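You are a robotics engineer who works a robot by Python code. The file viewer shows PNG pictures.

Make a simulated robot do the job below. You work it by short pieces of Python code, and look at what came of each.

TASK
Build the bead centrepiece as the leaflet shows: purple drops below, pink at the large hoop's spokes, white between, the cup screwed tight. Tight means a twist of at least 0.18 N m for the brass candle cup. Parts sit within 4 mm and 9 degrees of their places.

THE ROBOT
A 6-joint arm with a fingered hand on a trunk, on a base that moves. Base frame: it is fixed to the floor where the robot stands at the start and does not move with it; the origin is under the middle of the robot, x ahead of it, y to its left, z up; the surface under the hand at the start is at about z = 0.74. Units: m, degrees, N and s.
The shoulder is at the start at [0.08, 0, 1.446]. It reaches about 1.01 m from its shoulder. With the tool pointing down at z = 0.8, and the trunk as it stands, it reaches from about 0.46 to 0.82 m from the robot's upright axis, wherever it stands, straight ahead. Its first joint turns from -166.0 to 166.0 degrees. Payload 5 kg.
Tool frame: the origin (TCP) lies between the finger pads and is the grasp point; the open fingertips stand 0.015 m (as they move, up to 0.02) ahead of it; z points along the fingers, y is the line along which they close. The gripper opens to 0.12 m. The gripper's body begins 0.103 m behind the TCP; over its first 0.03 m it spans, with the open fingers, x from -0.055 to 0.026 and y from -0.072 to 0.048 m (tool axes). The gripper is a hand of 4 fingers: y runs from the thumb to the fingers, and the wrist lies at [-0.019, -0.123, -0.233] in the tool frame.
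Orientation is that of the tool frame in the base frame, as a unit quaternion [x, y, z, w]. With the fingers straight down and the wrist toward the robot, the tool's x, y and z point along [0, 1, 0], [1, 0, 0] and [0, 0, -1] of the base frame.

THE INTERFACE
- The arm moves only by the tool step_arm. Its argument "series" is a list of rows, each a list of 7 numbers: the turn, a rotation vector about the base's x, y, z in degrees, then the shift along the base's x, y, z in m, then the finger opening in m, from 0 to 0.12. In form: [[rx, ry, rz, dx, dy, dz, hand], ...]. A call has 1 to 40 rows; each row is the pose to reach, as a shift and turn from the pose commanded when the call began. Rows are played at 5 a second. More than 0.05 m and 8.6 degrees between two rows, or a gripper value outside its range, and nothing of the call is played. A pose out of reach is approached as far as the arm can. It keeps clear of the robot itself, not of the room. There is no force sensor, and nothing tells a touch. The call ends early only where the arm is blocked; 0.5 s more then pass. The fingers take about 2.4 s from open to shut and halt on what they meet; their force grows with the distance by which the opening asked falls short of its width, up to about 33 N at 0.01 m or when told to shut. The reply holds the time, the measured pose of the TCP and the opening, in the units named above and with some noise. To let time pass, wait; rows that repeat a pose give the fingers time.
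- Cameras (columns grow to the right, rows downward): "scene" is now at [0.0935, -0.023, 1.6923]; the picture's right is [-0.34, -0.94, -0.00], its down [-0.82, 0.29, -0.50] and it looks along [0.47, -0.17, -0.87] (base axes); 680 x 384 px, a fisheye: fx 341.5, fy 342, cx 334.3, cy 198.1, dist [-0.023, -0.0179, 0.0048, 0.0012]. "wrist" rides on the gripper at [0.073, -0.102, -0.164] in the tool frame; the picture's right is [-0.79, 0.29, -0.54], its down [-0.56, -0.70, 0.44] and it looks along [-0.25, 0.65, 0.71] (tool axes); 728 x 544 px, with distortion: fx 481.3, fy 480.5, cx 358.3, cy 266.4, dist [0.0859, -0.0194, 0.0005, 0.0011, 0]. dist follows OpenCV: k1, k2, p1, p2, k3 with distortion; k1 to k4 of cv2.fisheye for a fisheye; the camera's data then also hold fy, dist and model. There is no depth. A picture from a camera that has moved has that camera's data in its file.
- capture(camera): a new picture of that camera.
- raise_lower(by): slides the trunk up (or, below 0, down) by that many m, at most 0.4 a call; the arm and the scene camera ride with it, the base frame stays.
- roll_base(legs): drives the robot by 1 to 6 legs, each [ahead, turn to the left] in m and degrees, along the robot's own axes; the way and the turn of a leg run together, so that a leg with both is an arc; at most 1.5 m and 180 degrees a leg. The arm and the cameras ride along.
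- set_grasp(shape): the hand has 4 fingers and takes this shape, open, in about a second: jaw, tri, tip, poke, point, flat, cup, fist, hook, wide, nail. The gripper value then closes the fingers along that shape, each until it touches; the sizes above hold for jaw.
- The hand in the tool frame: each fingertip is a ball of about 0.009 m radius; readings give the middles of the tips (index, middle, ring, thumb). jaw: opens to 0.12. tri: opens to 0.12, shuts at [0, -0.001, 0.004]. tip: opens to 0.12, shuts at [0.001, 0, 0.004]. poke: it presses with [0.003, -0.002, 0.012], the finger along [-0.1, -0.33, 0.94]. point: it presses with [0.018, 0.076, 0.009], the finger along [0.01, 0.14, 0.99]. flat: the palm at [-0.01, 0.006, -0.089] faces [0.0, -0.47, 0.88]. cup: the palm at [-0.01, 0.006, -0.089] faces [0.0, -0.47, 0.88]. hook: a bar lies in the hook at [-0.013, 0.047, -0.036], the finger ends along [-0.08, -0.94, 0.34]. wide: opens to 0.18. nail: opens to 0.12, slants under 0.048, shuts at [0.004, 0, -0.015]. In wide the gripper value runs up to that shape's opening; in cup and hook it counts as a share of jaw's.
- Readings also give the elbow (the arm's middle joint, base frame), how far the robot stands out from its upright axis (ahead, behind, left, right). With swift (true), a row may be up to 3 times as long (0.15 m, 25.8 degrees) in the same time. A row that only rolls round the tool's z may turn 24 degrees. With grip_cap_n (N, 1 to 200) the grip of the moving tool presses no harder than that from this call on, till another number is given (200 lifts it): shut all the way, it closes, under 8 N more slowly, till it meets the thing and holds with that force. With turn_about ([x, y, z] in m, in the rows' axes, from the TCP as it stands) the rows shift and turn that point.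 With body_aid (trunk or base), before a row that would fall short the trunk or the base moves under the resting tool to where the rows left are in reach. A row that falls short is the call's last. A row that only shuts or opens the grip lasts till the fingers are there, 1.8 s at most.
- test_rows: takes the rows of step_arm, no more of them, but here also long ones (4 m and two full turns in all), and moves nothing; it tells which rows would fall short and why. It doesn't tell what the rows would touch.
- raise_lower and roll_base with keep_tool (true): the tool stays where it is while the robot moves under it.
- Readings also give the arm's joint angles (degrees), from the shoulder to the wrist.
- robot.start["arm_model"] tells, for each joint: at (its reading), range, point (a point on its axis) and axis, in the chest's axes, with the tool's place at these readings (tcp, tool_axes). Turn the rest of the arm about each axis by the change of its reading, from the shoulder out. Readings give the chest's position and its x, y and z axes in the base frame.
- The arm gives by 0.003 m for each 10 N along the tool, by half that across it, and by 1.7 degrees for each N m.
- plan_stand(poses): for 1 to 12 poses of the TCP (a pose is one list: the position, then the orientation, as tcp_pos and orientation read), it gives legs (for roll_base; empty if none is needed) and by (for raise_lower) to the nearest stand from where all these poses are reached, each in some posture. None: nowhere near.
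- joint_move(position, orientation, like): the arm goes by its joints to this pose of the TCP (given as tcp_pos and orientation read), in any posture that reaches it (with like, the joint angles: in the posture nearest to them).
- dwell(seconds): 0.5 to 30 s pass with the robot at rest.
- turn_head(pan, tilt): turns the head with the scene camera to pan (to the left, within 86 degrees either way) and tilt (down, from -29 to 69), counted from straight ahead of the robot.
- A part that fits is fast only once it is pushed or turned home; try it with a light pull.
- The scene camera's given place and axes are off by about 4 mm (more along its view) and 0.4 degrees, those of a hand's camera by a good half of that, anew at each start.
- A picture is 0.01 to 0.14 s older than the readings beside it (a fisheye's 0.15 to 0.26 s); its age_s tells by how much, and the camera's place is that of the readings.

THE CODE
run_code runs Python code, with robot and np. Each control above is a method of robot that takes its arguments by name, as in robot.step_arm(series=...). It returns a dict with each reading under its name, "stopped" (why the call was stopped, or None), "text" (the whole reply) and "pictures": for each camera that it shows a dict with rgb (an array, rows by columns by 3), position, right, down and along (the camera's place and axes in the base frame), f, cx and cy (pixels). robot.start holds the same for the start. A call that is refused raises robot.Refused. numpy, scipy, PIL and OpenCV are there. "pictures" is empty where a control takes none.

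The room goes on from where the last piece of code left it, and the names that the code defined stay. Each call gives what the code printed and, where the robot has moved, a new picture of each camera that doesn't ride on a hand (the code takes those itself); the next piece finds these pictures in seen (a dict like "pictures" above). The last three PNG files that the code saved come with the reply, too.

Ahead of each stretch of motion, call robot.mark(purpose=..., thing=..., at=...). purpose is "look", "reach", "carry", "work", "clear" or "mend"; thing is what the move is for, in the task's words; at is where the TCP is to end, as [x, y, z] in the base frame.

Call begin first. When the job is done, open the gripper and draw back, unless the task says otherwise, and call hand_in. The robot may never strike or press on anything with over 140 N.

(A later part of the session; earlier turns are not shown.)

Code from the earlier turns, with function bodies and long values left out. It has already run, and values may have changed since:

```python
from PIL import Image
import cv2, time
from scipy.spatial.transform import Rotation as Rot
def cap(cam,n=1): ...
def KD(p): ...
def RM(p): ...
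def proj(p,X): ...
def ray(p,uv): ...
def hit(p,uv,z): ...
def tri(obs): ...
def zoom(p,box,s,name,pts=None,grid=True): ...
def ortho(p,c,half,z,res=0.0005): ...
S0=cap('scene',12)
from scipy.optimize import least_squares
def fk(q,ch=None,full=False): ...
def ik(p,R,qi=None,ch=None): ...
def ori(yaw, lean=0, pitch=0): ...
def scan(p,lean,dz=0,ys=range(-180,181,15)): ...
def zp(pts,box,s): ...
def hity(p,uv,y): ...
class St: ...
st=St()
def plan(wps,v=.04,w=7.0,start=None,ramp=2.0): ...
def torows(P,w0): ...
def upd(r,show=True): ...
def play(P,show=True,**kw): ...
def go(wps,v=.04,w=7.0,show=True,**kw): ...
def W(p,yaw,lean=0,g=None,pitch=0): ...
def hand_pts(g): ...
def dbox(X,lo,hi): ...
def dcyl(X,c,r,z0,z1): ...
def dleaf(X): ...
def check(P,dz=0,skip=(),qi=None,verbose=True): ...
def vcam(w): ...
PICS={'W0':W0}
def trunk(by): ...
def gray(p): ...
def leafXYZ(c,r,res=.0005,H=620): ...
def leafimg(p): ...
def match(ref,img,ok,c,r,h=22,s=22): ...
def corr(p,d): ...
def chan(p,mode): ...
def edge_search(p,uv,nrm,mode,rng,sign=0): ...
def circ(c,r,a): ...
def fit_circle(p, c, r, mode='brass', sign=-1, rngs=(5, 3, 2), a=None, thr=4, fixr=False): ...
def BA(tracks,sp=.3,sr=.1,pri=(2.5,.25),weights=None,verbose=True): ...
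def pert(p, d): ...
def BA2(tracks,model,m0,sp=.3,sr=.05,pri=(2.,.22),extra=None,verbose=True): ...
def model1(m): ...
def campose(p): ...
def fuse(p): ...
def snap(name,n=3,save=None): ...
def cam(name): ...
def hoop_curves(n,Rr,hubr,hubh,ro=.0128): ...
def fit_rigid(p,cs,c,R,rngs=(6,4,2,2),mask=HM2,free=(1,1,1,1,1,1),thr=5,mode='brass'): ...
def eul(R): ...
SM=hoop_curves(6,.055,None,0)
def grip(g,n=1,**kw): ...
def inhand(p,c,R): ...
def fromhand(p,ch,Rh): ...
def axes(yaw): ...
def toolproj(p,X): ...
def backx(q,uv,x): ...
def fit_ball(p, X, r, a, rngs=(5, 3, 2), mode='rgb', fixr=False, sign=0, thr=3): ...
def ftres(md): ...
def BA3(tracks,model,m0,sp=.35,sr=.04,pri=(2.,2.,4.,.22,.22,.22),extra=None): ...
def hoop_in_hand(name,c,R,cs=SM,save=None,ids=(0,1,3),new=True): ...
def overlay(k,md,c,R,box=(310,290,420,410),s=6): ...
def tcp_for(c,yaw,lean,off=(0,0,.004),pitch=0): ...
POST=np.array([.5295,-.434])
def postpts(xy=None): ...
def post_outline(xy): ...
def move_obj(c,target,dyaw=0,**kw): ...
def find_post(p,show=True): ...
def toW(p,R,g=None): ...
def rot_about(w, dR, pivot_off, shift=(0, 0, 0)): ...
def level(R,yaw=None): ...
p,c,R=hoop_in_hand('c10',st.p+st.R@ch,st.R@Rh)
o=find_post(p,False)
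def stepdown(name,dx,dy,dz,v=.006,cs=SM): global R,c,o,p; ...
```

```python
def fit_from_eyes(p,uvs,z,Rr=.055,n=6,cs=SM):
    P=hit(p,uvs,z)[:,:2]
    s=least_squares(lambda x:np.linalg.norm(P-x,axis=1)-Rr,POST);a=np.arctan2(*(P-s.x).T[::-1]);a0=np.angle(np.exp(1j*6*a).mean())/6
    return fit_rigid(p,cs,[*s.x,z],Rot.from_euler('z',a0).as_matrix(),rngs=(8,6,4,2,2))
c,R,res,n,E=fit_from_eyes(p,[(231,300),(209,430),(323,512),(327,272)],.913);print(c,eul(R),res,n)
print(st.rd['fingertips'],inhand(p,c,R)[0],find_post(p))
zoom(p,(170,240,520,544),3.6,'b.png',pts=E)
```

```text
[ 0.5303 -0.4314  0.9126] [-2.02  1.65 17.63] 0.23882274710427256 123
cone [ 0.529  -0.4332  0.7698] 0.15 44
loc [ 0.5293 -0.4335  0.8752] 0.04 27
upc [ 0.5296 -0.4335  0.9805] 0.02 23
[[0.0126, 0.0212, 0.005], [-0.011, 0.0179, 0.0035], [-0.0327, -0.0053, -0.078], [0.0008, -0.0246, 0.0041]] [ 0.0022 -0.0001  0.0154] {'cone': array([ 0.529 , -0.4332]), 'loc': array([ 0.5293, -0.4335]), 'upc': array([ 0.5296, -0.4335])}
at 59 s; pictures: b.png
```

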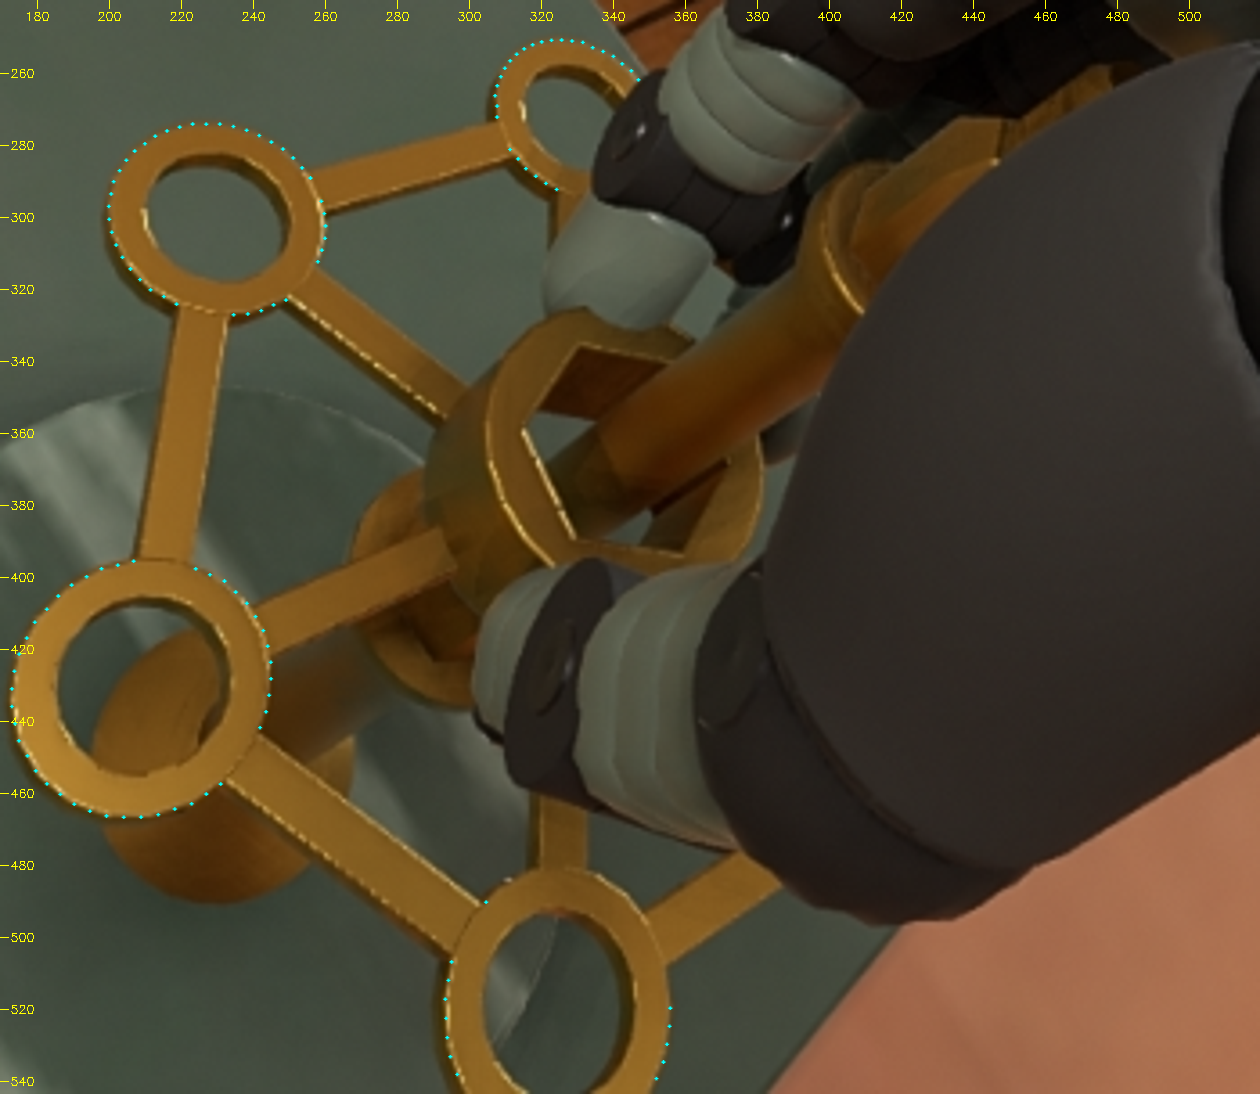

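```python
ch,Rh=inhand(p,c,R)
w1=rot_about(st.w,level(R,27.),c-p['ftp'],(.5293-c[0],-.4334-c[1],0));print(w1)
go([w1],v=.01,w=6)
p,c,R=hoop_in_hand('c15',st.p+st.R@ch,st.R@Rh,save='a.png');print(inhand(p,c,R)[0],st.rd['fingertips'],find_post(p,False))
```

```text
[  0.5267  -0.4374   0.9263 -52.7979  -5.731   -0.2729   0.02  ]
t 60.4 tcp [ 0.5279 -0.4361  0.928 ] err mm [1.2 1.3 1.7] deg [0.17 0.13 0.06] grip 0.0259 chest 1.4467 stopped None
c15 [ 0.5307 -0.4334  0.9127] [ 0.02  0.05 27.12] 0.24 120 tips rel (along, across, up) mm [[21.4, 9.3, 11.2], [18.1, -14.4, 10.4], [-24.4, -2.6, 11.4]]
[ 0.0023 -0.0001  0.0154] [[0.0126, 0.0212, 0.005], [-0.011, 0.0179, 0.0035], [-0.0327, -0.0053, -0.078], [0.0008, -0.0246, 0.0041]] {'cone': array([ 0.5297, -0.4335]), 'loc': array([ 0.53  , -0.4337]), 'upc': array([ 0.5302, -0.4337])}
at 60 s; pictures: scene, a.png
```

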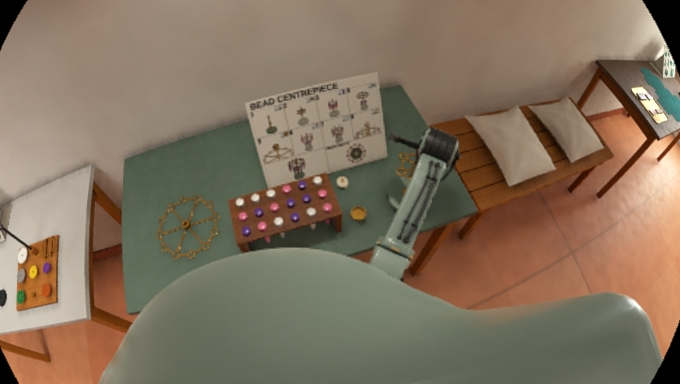

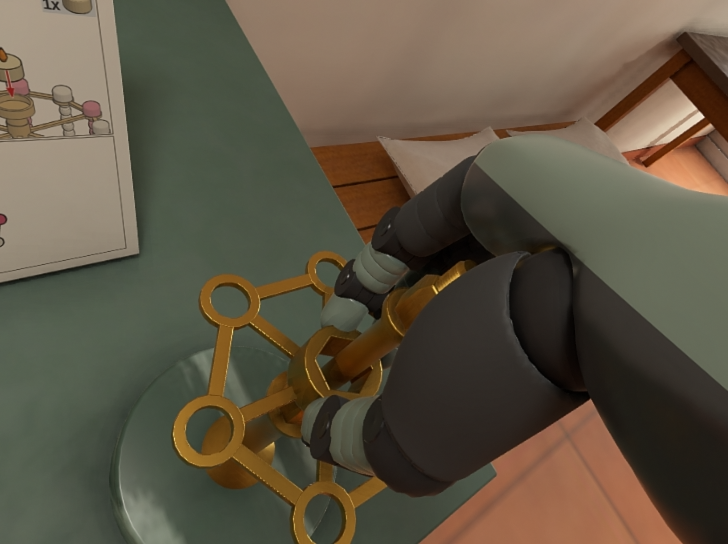

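```python
w1=st.w.copy();w1[:3]+=[-.0004,0,-.004]
w2=w1.copy();w2[6]=.046
play([ (st.w+w1)/2, w1, w1, w2])
p=snap('c16',save='a.png')
c,R,res,n,E=fit_rigid(p,SM,[*POST,.880],Rot.from_euler('z',27,degrees=True).as_matrix(),rngs=(10,8,6,4,2,2));print(c,eul(R),res,n,find_post(p,False))
zoom(p,(150,270,450,544),4,'b.png',pts=E)
```

```text
t 62.4 tcp [ 0.5269 -0.4355  0.9241] err mm [0.6 1.9 1.8] deg [0.06 0.09 0.06] grip 0.0462 chest 1.4467 stopped None
[ 0.5303 -0.4334  0.8789] [-0.04  0.27 27.86] 0.24256139577955074 146 {'cone': array([ 0.5303, -0.4334]), 'loc': array([ 0.5295, -0.432 ]), 'upc': array([ 0.5305, -0.4332])}
at 62 s; pictures: scene, a.png, b.png
```

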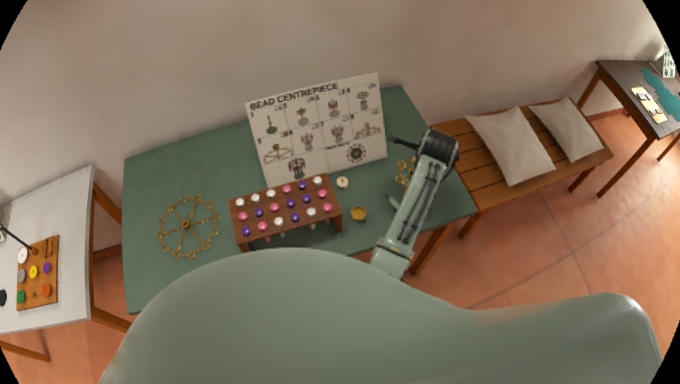

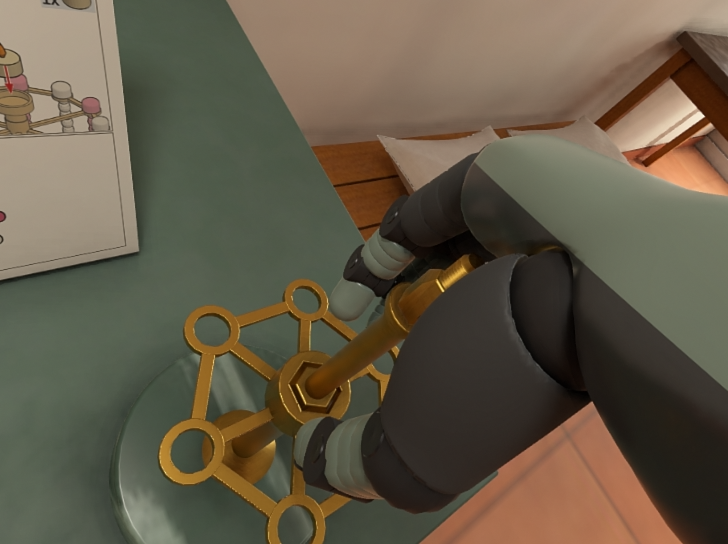

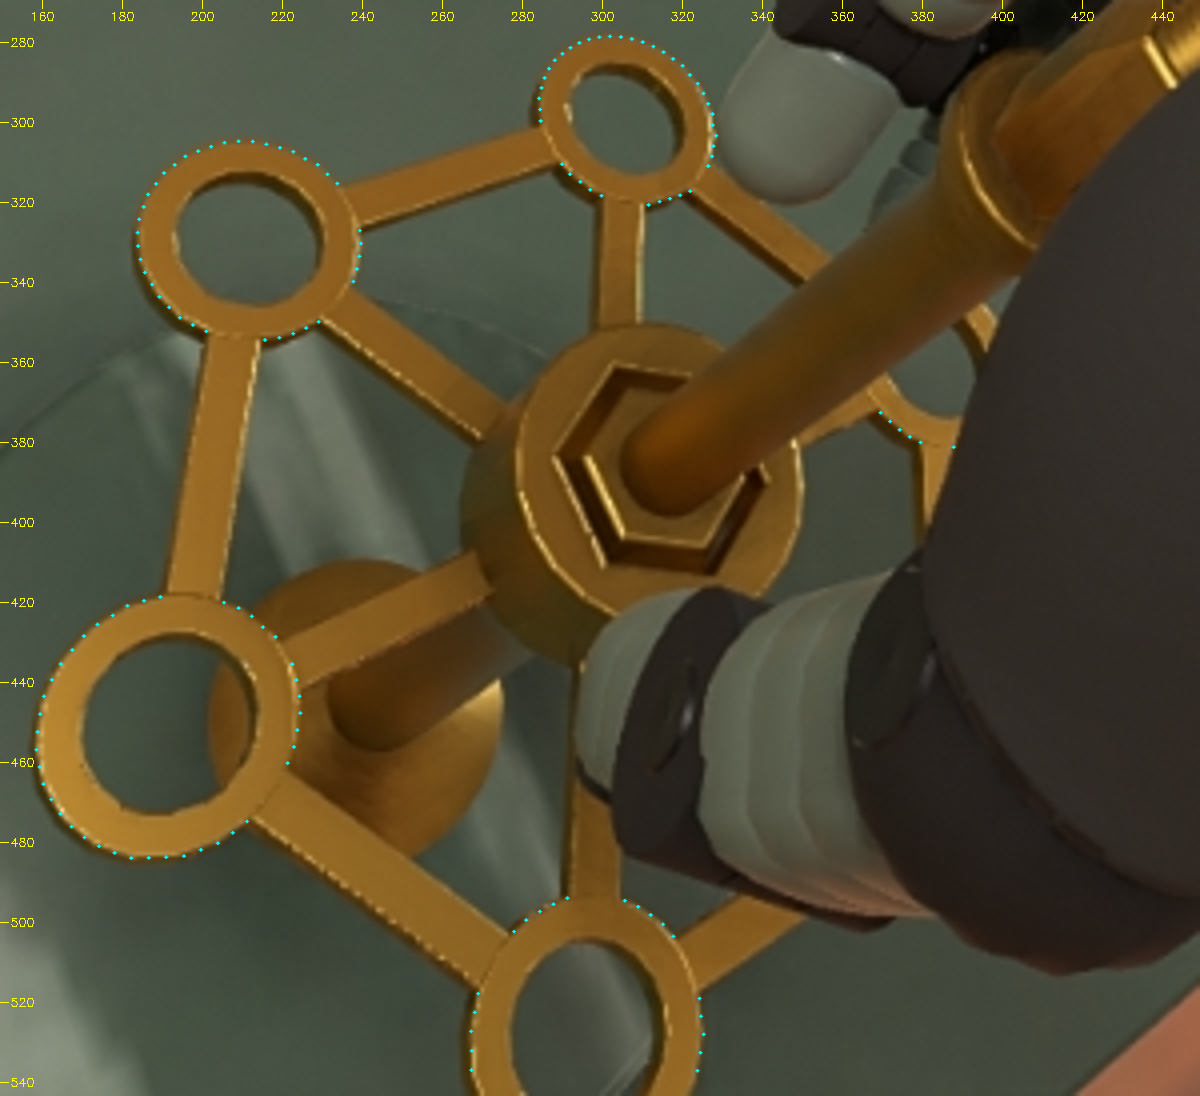

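```python
HOOP1=dict(c=np.array([.5298,-.4335,.8789]),yaw=27.9)
uvb=zp([[(179,334),(317,293),(457,255),(599,216),(739,180),(878,138)],[(205,462),(348,423),(490,380),(636,340),(779,300),(922,256)],[(236,597),(379,551),(526,507),(673,467),(821,421),(968,382)]],(220,165),9)
COL=['WWWKPW','KPKPPK','PKWPWK']
B=hit(S0,uvb.reshape(-1,2),.872).reshape(3,6,3);print(B[...,:2])
tg=B[2,3]
P=plan([W((st.w[0],st.w[1],1.0),-52,-4,.048,0),W((.527,-.425,1.05),-50,-2,.048,0),W((.52,-.30,1.04),-48,0,.046,0),W((tg[0]-.005,tg[1]-.03,.96),-46,0,.044,0),W((tg[0]-.003,tg[1],.93),-46,0,.044,0)],v=.04)
for w in P[:9]: print(w[:3])
check(P,skip=('post',))
```

```text
[[[ 0.62    0.0749]
  [ 0.6193  0.0288]
  [ 0.6175 -0.0173]
  [ 0.6159 -0.0639]
  [ 0.6137 -0.1098]
  [ 0.6137 -0.1562]]

 [[ 0.5726  0.0763]
  [ 0.5707  0.03  ]
  [ 0.5704 -0.016 ]
  [ 0.5688 -0.0628]
  [ 0.5674 -0.1087]
  [ 0.5675 -0.1555]]

 [[ 0.5247  0.077 ]
  [ 0.5252  0.0312]
  [ 0.5247 -0.0153]
  [ 0.5229 -0.0612]
  [ 0.5228 -0.1082]
  [ 0.5206 -0.1544]]]
[ 0.5263 -0.4374  0.9312]
[ 0.5263 -0.4374  0.958 ]
[ 0.5263 -0.4374  0.9956]
[ 0.5267 -0.4331  1.033 ]
[ 0.5261 -0.4068  1.0493]
[ 0.5236 -0.3692  1.0467]
[ 0.5212 -0.3316  1.0435]
[ 0.5199 -0.2942  1.0392]
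[ 0.5193 -0.2571  1.032 ]
n 16 ik 0.0 {'table': (0.177, 15, 0), 'rack': (0.031, 15, 0), 'leaf': (0.2194, 0, 0)} qmin [ -2.  -2.   0.  93. -27. -99.   5.] qmax [ 47.  24.   0. 126.   1. -74.  41.]
at 62 s; pictures: none, as the robot has not moved
```

```python
robot.mark(purpose='clear',thing='small hoop',at=[.527,-.43,1.045])
play(P[:5],show=False) if False else None
robot.mark(purpose='reach',thing='purple drop',at=[float(tg[0]),float(tg[1]),.88])
play(P)
p=snap('d1',n=4,save='a.png')
zoom(p,(60,180,420,544),3.3,'b.png',pts=proj(p,B.reshape(-1,3)))
```

```text
t 65.9 tcp [ 0.5229 -0.0597  0.9328] err mm [3.  1.5 2.8] deg [-0.23  0.28 -0.21] grip 0.0441 chest 1.4468 stopped None
at 66 s; pictures: scene, a.png, b.png
```

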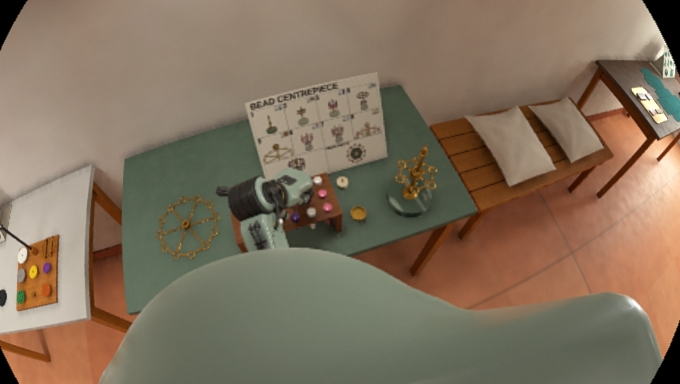

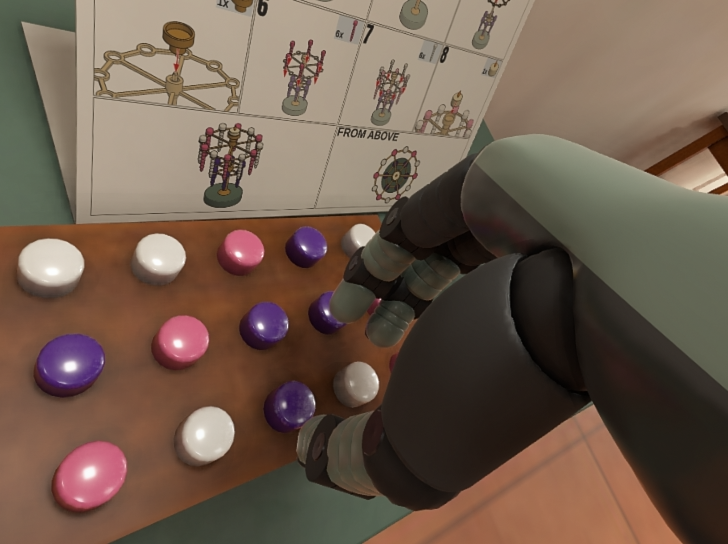

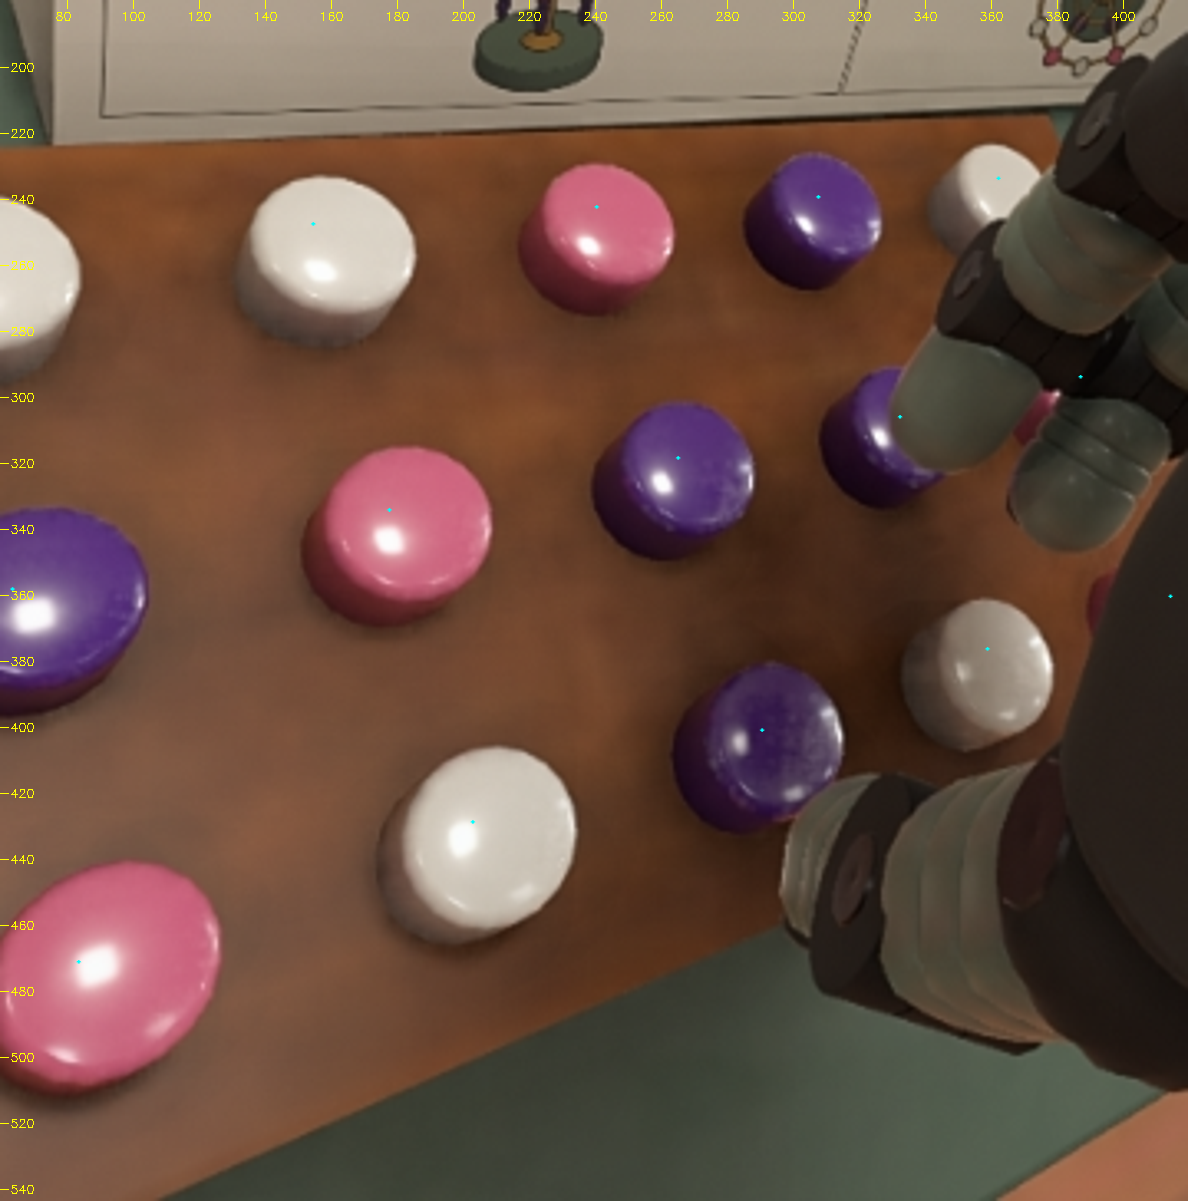

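```python
def head_model(r,h,ed=.0015,dome=.002):
    a=np.linspace(0,2*np.pi,48,endpoint=False)
    prof=[(r-ed,0),(r-.3*ed,.3*ed),(r,ed),(r,h-ed),(r-.3*ed,h-.3*ed),(r-ed,h),(r*.5,h+dome*.7),(.0005,h+dome)]
    return np.concatenate([circ([0,0,z],rr,a) for rr,z in prof])
NA=np.linspace(0,2*np.pi,48,endpoint=False);NN=np.c_[np.cos(NA),np.sin(NA)]
def sil(p,X):
    uv=proj(p,X);s=uv@NN.T;j=s.argmax(0);return uv[j],s.max(0)
def sil_edges(p,X,rng,mask,thr=4):
    uv,s=sil(p,X);ins=(uv[:,0]>3)&(uv[:,0]<724)&(uv[:,1]>3)&(uv[:,1]<540)
    e,g=edge_search(p,uv,NN,'rgb',rng);k=(g>thr)&ins
    if mask is not None: k&=mask[uv[:,1].astype(int).clip(0,543),uv[:,0].astype(int).clip(0,727)]==0
    return e,k
HM3=np.zeros((544,728),np.uint8);cv2.fillPoly(HM3,[np.array([(728,190),(640,165),(540,128),(475,140),(385,200),(340,265),(325,305),(340,328),(365,330),(375,352),(395,350),(380,405),(345,412),(305,410),(290,440),(300,485),(430,525),(480,500),(590,410),(640,544),(728,544)])],1)
init={(0,1):(50,267),(0,2):(158,258),(0,3):(240,252),(0,4):(306,247),(1,1):(69,365),(1,2):(180,342),(1,3):(263,326),(2,1):(90,476),(2,2):(204,436),(2,3):(289,406),(2,4):(356,384)}
z0=.858;r_,h_=.012,.013
XY={k:hit(p,uv,z0+.007)[0][:2] for k,uv in init.items()};keys=list(XY)
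for rng in(5,3,2):
    M=head_model(r_,h_);EE={k:sil_edges(p,M+[*XY[k],z0],rng,HM3) for k in keys}
    def f(x):
        M=head_model(x[0]/1e3,x[1]/1e3)
        return np.concatenate([(sil(p,M+[x[2+2*i]/1e3,x[3+2*i]/1e3,z0])[1]-(EE[k][0]*NN).sum(1))[EE[k][1]] for i,k in enumerate(keys)])
    s=least_squares(f,np.r_[r_,h_,np.concatenate([XY[k] for k in keys])]*1e3,loss='cauchy',f_scale=.3)
    r_,h_=s.x[:2]/1e3;XY={k:s.x[2+2*i:4+2*i]/1e3 for i,k in enumerate(keys)}
print(r_,h_,np.median(np.abs(s.fun)))
def gridfit(XY):
    A=np.array([[1,i,j] for i,j in XY]);Y=np.array(list(XY.values()));G=np.linalg.lstsq(A,Y,rcond=None)[0];return G,(Y-A@G)*1000
G,rs=gridfit(XY);print(G,rs.round(1).tolist())
print(gridfit({(i,j):hit(S0,uvb[i,j],z0+.01)[0][:2] for i in range(3) for j in range(6)})[0],p['position'])
zoom(p,(130,215,400,480),4.5,'a.png',pts=np.concatenate([proj(p,(head_model(r_,h_)+[*XY[k],z0])[[*range(96,192,2)]]) for k in keys]))
```

```text
0.011733847335858671 0.01554985406169848 0.20840823079618076
[[ 0.6158  0.0719]
 [-0.0458  0.0012]
 [-0.0012 -0.0458]] [[0.0, -0.1], [-0.0, -0.0], [-0.0, 0.1], [0.1, 0.0], [-0.0, 0.0], [-0.0, 0.1], [-0.0, 0.0], [0.1, 0.1], [0.1, -0.1], [-0.0, -0.0], [-0.1, -0.0]]
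[[ 0.6218  0.0757]
 [-0.0468  0.001 ]
 [-0.0011 -0.0465]] [0.5056 0.0667 1.0998]
at 66 s; pictures: a.png
```

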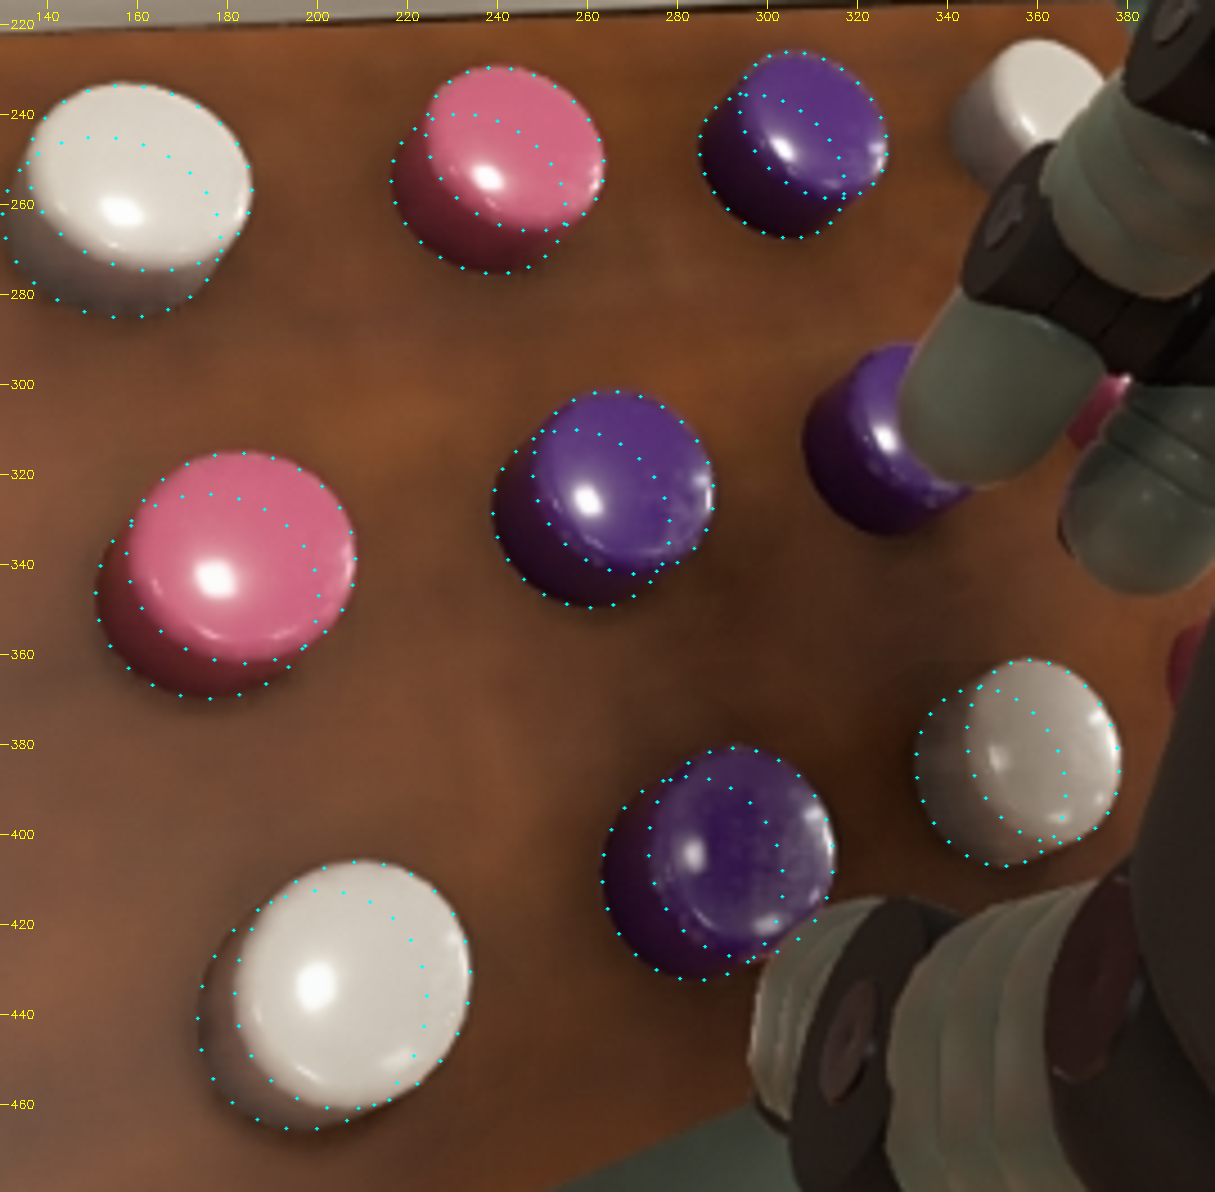

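```python
XYd1=dict(XY);Z0=.8565
def rescale(p,xy,zf,zt): return p['position'][:2]+(xy-p['position'][:2])*(p['position'][2]-zt)/(p['position'][2]-zf)
G,_=gridfit({k:rescale(p,v,z0,Z0) for k,v in XY.items()});print(G)
def slot(i,j): return np.array([1,i,j])@G
HR,HH=.0118,.0156
r=robot.set_grasp(shape='tip');st.w[6]=.12;upd(r)
E0=np.array([.0008,.0016,.0015])
xy=slot(2,3);tg=np.array([*xy,Z0+.012+.004])
go([W(tg-E0+[0,0,.045],-46,0,.06,0),W(tg-E0+[0,0,.022],-46,0,.04,0)],v=.02,grip_cap_n=200)
p=snap('d2',n=3,save='a.png')
HM4=np.zeros((544,728),np.uint8);cv2.fillPoly(HM4,[np.array([(728,190),(640,165),(540,128),(475,140),(395,215),(360,270),(338,310),(345,340),(370,345),(395,335),(380,395),(345,395),(305,400),(292,430),(300,480),(430,525),(480,500),(590,410),(640,544),(728,544)])],1)
def fit_head(p,xy,z,mask=HM4,rngs=(6,3,2),M=None):
    M=head_model(HR,HH) if M is None else M;xy=np.array(xy,float)
    for rng in rngs:
        e,k=sil_edges(p,M+[*xy,z],rng,mask)
        if k.sum()<12: return xy,9,int(k.sum())
        s=least_squares(lambda x:(sil(p,M+[x[0]/1e3,x[1]/1e3,z])[1]-(e*NN).sum(1))[k],xy*1e3,loss='cauchy',f_scale=.3);xy=s.x/1e3
    return xy,float(np.median(np.abs(s.fun))),int(k.sum())
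X2={}
for k in[(i,j) for i in range(3) for j in range(6)]:
    xy2,res,n=fit_head(p,slot(*k),Z0)
    if n>30 and res<.6: X2[k]=xy2;print(k,((xy2-slot(*k))*1e3).round(1),round(res,2),n)
print(gridfit(X2)[0],p['position'])
```

```text
[[ 0.6165  0.072 ]
 [-0.046   0.0012]
 [-0.0012 -0.046 ]]
t 66.8 tcp [ 0.5228 -0.0599  0.9329] err mm [2.9 1.3 2.9] deg [-0.23  0.28 -0.21] grip 0.116 chest 1.4467 stopped None
t 69.1 tcp [ 0.5204 -0.0633  0.8942] err mm [0.3 2.1 1.2] deg [-0.23  0.28 -0.21] grip 0.0405 chest 1.4467 stopped None
(0, 1) [-0.3 -0.3] 0.02 41
(0, 2) [-0.3 -0.2] 0.23 48
(0, 3) [-0.3  0. ] 0.24 48
(0, 4) [-0.2 -0. ] 0.24 48
(0, 5) [-0.5  0.2] 0.22 32
(1, 1) [-0.2 -0.2] 0.21 47
(1, 2) [-0.2 -0. ] 0.2 46
(1, 3) [-0.2 -0.1] 0.19 44
(2, 1) [-0.1 -0.1] 0.26 42
(2, 2) [-0.1 -0.1] 0.13 44
(2, 3) [-0.  -0.1] 0.02 34
[[ 0.6162  0.0717]
 [-0.0459  0.0012]
 [-0.0012 -0.046 ]] [0.5035 0.0618 1.0607]
at 69 s; pictures: scene, a.png
```

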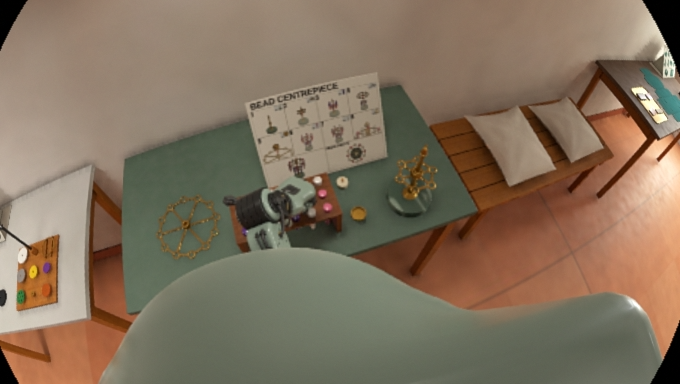

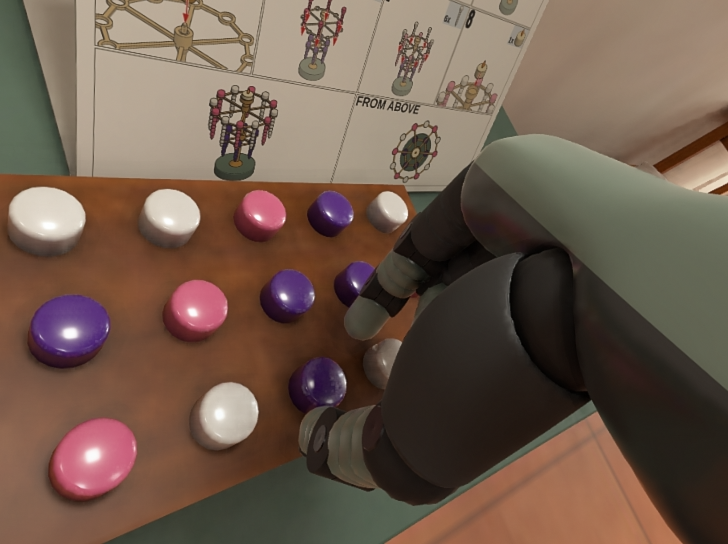

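```python
def tips_rel(p,xy,z):
    Y=Rot.from_euler('z',st.w[3],degrees=True).as_matrix();return (p['ftp']+p['ft'][[0,3]]@p['fR'].T-[*xy,z])@Y*1000
print(tips_rel(p,X2[(2,3)],Z0).round(1))
TIPO=np.array([.0008,-.0003,.004])   # middle of the two tips in the tool frame when nearly shut
def pick_target(xy,yaw,lean,up=.012): return np.array([*xy,Z0+up])-ori(yaw,lean)@TIPO
def eest(p,k=.5): return k*(p['ftp']-p['w'][:3])+(1-k)*E0
tg=pick_target(slot(2,3),-46,0)
go([W(tg-eest(p),-46,0,.035,0)],v=.012)
p=snap('d3',save='a.png');xy,res,n=fit_head(p,slot(2,3),Z0);print(xy-slot(2,3),res,n,tips_rel(p,slot(2,3),Z0).round(1),p['ft'])
```

```text
[[ 26.   -0.1  32.2]
 [-29.    0.9  34.3]]
t 70.6 tcp [ 0.5211 -0.0642  0.8737] err mm [1.  2.  2.3] deg [-0.09  0.21 -0.21] grip 0.0352 chest 1.4462 stopped None
[0.0005 0.0002] 0.24240998452278895 38 [[ 25.8   1.3  12.1]
 [-27.9  -0.   13.4]] [[ 0.0011  0.0259  0.0047]
 [-0.011  -0.0038 -0.0562]
 [-0.0323 -0.0079 -0.066 ]
 [-0.0004 -0.0277  0.0035]]
at 71 s; pictures: scene, a.png
```

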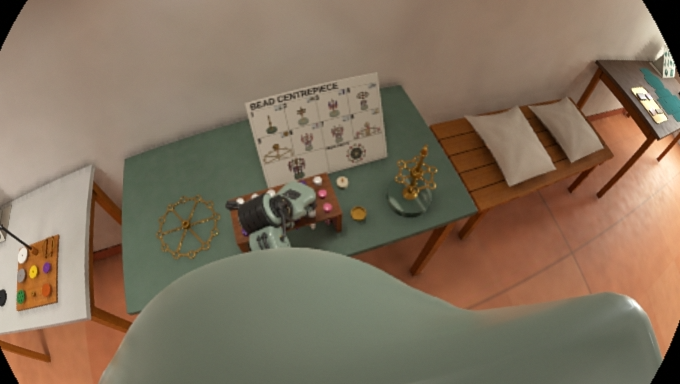

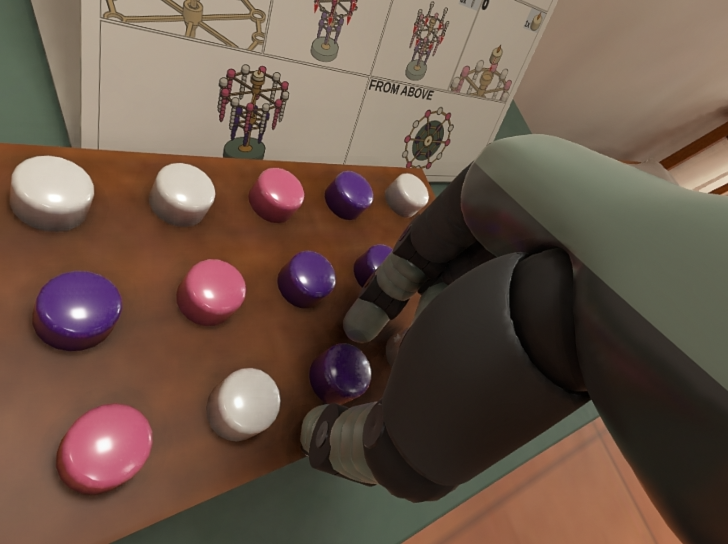

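```python
w1=st.w.copy();w1[2]-=.0008;w2=w1.copy();w2[6]=.012
play([w1,w2],grip_cap_n=6);print(st.rd['fingertips'])
p=snap('d4',save='a.png');xy,res,n=fit_head(p,slot(2,3),Z0);print(xy-slot(2,3),res,n,tips_rel(p,xy,Z0).round(1))
robot.mark(purpose='carry',thing='purple drop',at=[.481,-.459,.897])
go([W(st.w[:3]+[0,0,.04],-46,0,None,0)],v=.015)
p=snap('d5',save='b.png');print(st.rd['fingertips'])
Image.fromarray(np.hstack([zoom((255*(PICS[k]['rgb']/255.)**.6).astype(np.uint8),(250,300,410,480),4.4,None) for k in('d4','d5')])).save('c.png')
```

```text
t 71.5 tcp [ 0.5197 -0.0656  0.8735] err mm [-0.4  0.6  2.9] deg [-0.3   0.13 -0.21] grip 0.0202 chest 1.4463 stopped None
[[0.0015, 0.0205, 0.005], [-0.011, -0.0038, -0.0562], [-0.0323, -0.0079, -0.066], [-0.0001, -0.0199, 0.0042]]
[ 0.0007 -0.0016] 0.2632863911794061 37 [[ 19.4   0.4  12.6]
 [-21.   -1.1  13.3]]
t 73.0 tcp [ 0.5198 -0.0656  0.9122] err mm [-0.3  0.6  1.6] deg [-0.23  0.28 -0.21] grip 0.0207 chest 1.4462 stopped None
[[0.0006, 0.0186, 0.0057], [-0.0107, -0.0036, -0.0686], [-0.0324, -0.006, -0.0785], [0.0002, -0.0176, 0.003]]
at 73 s; pictures: scene, a.png, b.png, c.png
```

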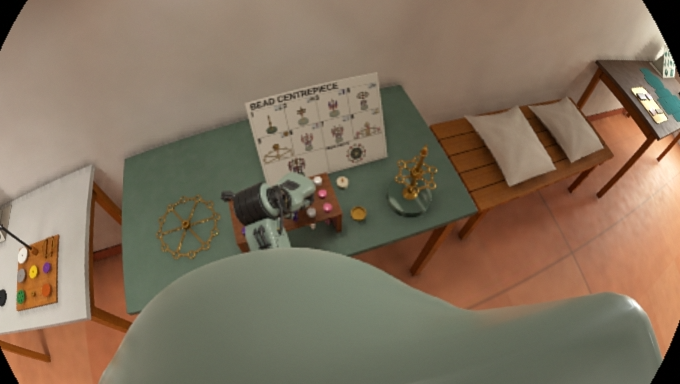

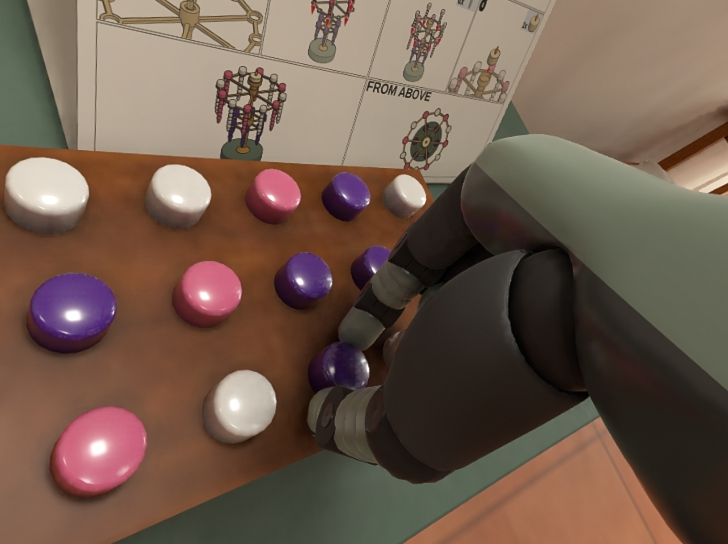

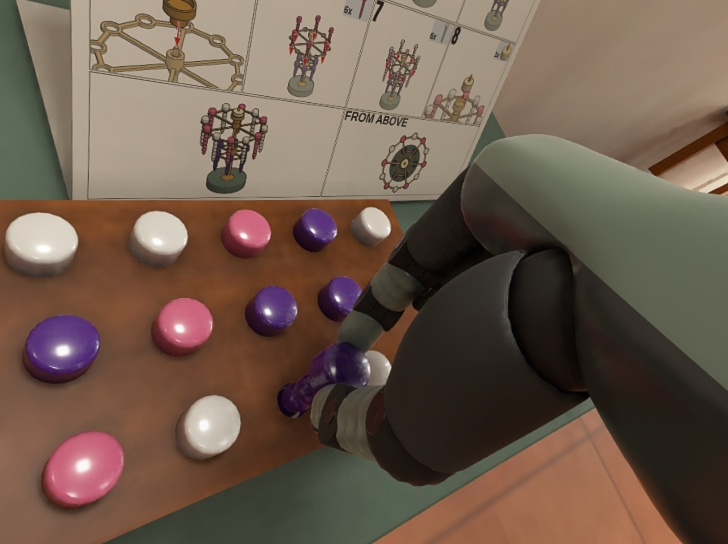

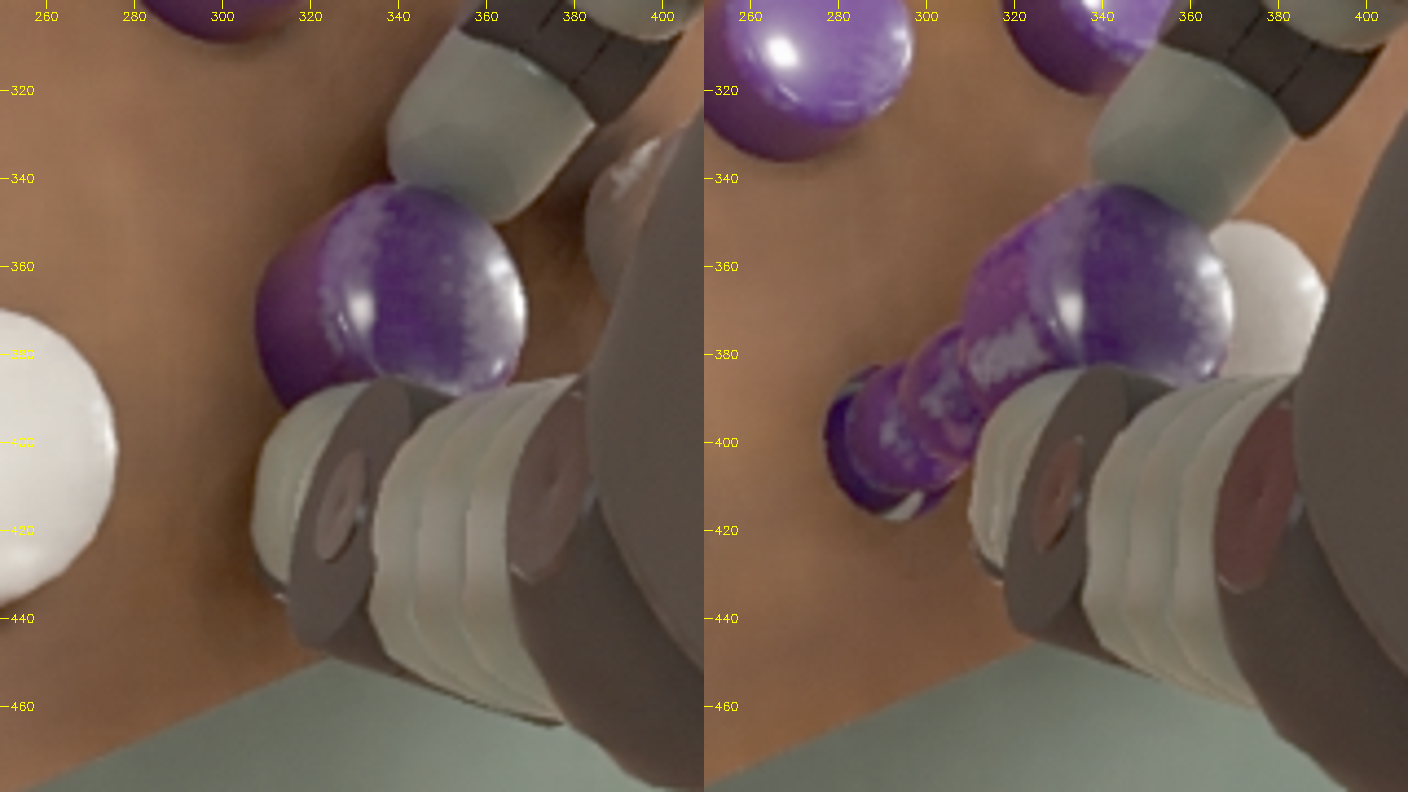

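```python
go([W(st.w[:3]+[0,0,.045],-46,0,None,0),W(st.w[:3]+[-.003,-.012,.075],-47,0,None,0)],v=.03)
p=snap('d6',save='a.png');print(st.rd['fingertips'])
def gam(p,g=.6): return (255*(p['rgb']/255.)**g).astype(np.uint8)
ax=np.array([[.0008,-.0003,z] for z in np.arange(0,.111,.01)])
zoom(gam(p),(220,310,400,470),7,'b.png',pts=toolproj(p,ax))
zoom(gam(PICS['a9']),(580,0,728,200),5,'c.png')
```

```text
t 74.3 tcp [ 0.5181 -0.0762  0.9883] err mm [1.  2.  2.7] deg [-0.02 -0.26 -0.04] grip 0.0207 chest 1.4462 stopped None
[[0.0006, 0.0186, 0.0057], [-0.0107, -0.0036, -0.0686], [-0.033, -0.0044, -0.0775], [0.0002, -0.0176, 0.003]]
at 74 s; pictures: scene, a.png, b.png, c.png
```

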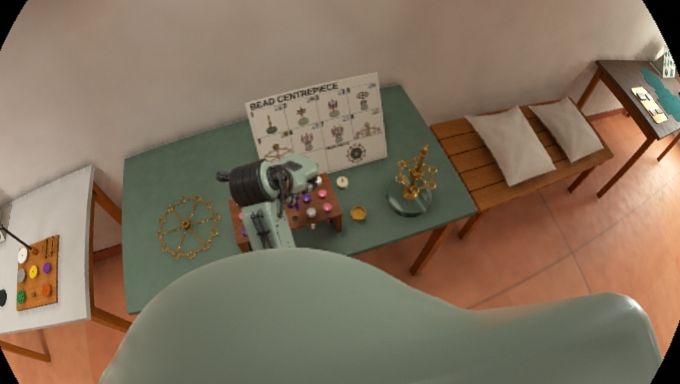

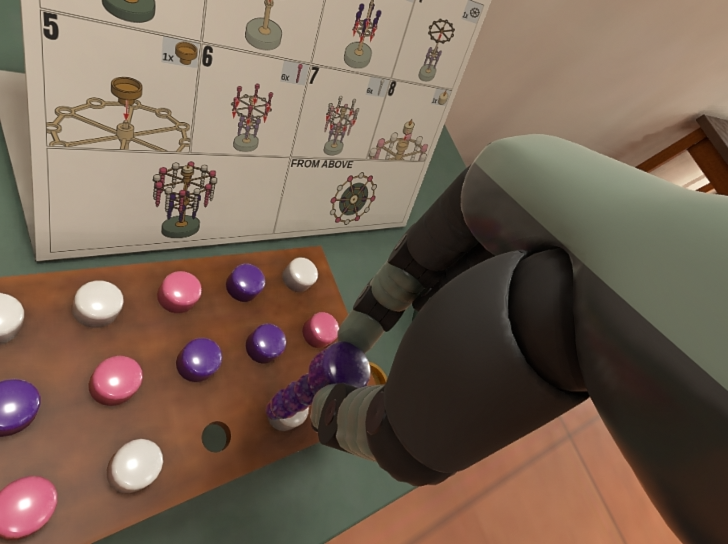

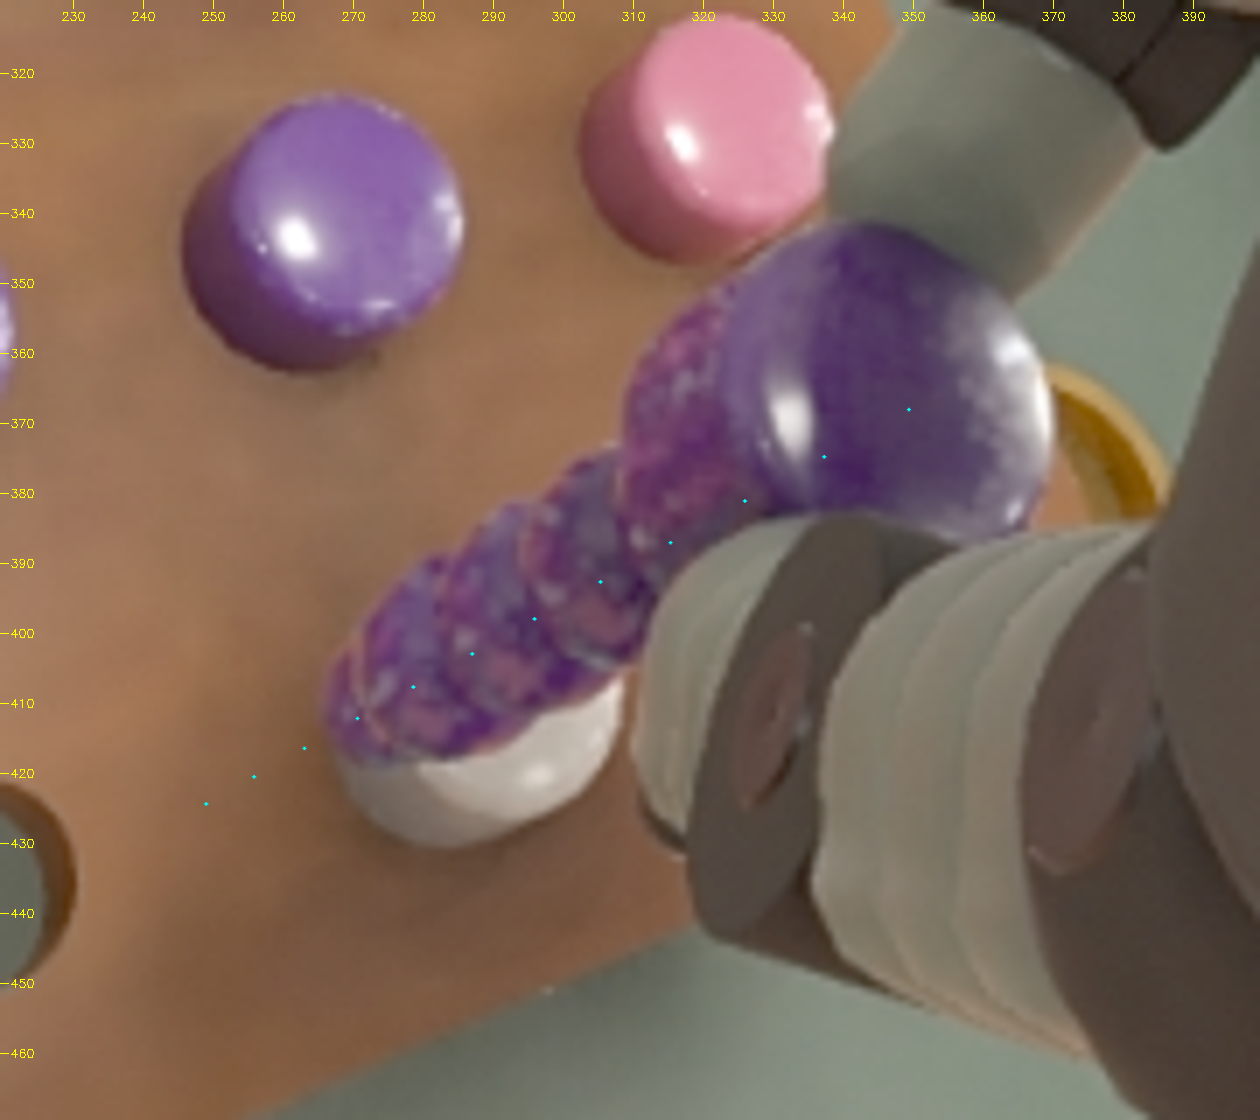

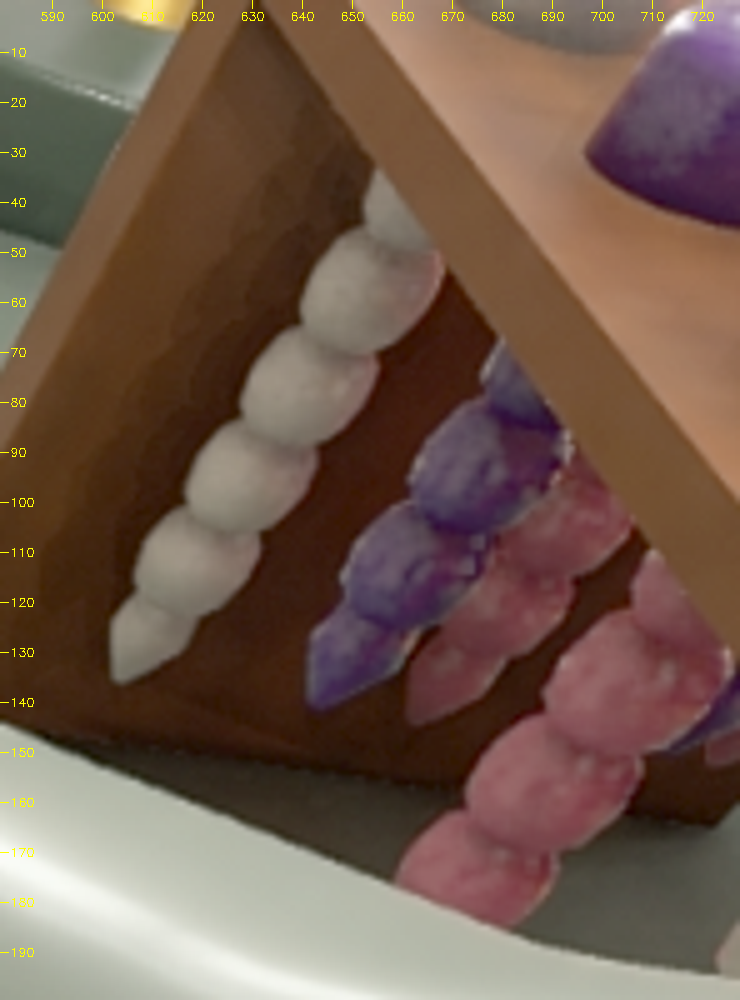

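```python
q=cam('a9')
def side_view(q,xy,z0=-.11,z1=0.0,res=.0001,half=.014):
    v=np.r_[xy,0]-q['position'];v[2]=0;v/=np.linalg.norm(v);s=np.array([v[1],-v[0],0])
    zz=np.arange(z1,z0,-res);ss=np.arange(-half,half,res)
    X=np.r_[xy,Z0]+zz[:,None,None]*[0,0,1.]+ss[None,:,None]*s
    uv=proj(q,X.reshape(-1,3)).reshape(len(zz),len(ss),2).astype(np.float32)
    im=cv2.remap(gam(q),uv[...,0],uv[...,1],cv2.INTER_CUBIC)
    for k in range(0,len(zz),100): cv2.line(im,(0,k),(12,k),(255,255,0));cv2.putText(im,str(k//10),(14,k+4),0,.4,(255,255,0))
    for d in(-75,0,75): im[::8,len(ss)//2+d]=(0,255,255)
    print('elev',np.degrees(np.arcsin(-ray(q,proj(q,np.r_[xy,Z0-.06]))[0,2])))
    return im
Image.fromarray(np.hstack([side_view(q,slot(*k)) for k in[(0,5),(0,4),(1,5),(0,3)]])).save('a.png')
```

```text
elev 22.602975634225412
elev 24.817566128940275
elev 21.388571892851786
elev 27.339816019670707
at 74 s; pictures: a.png
```

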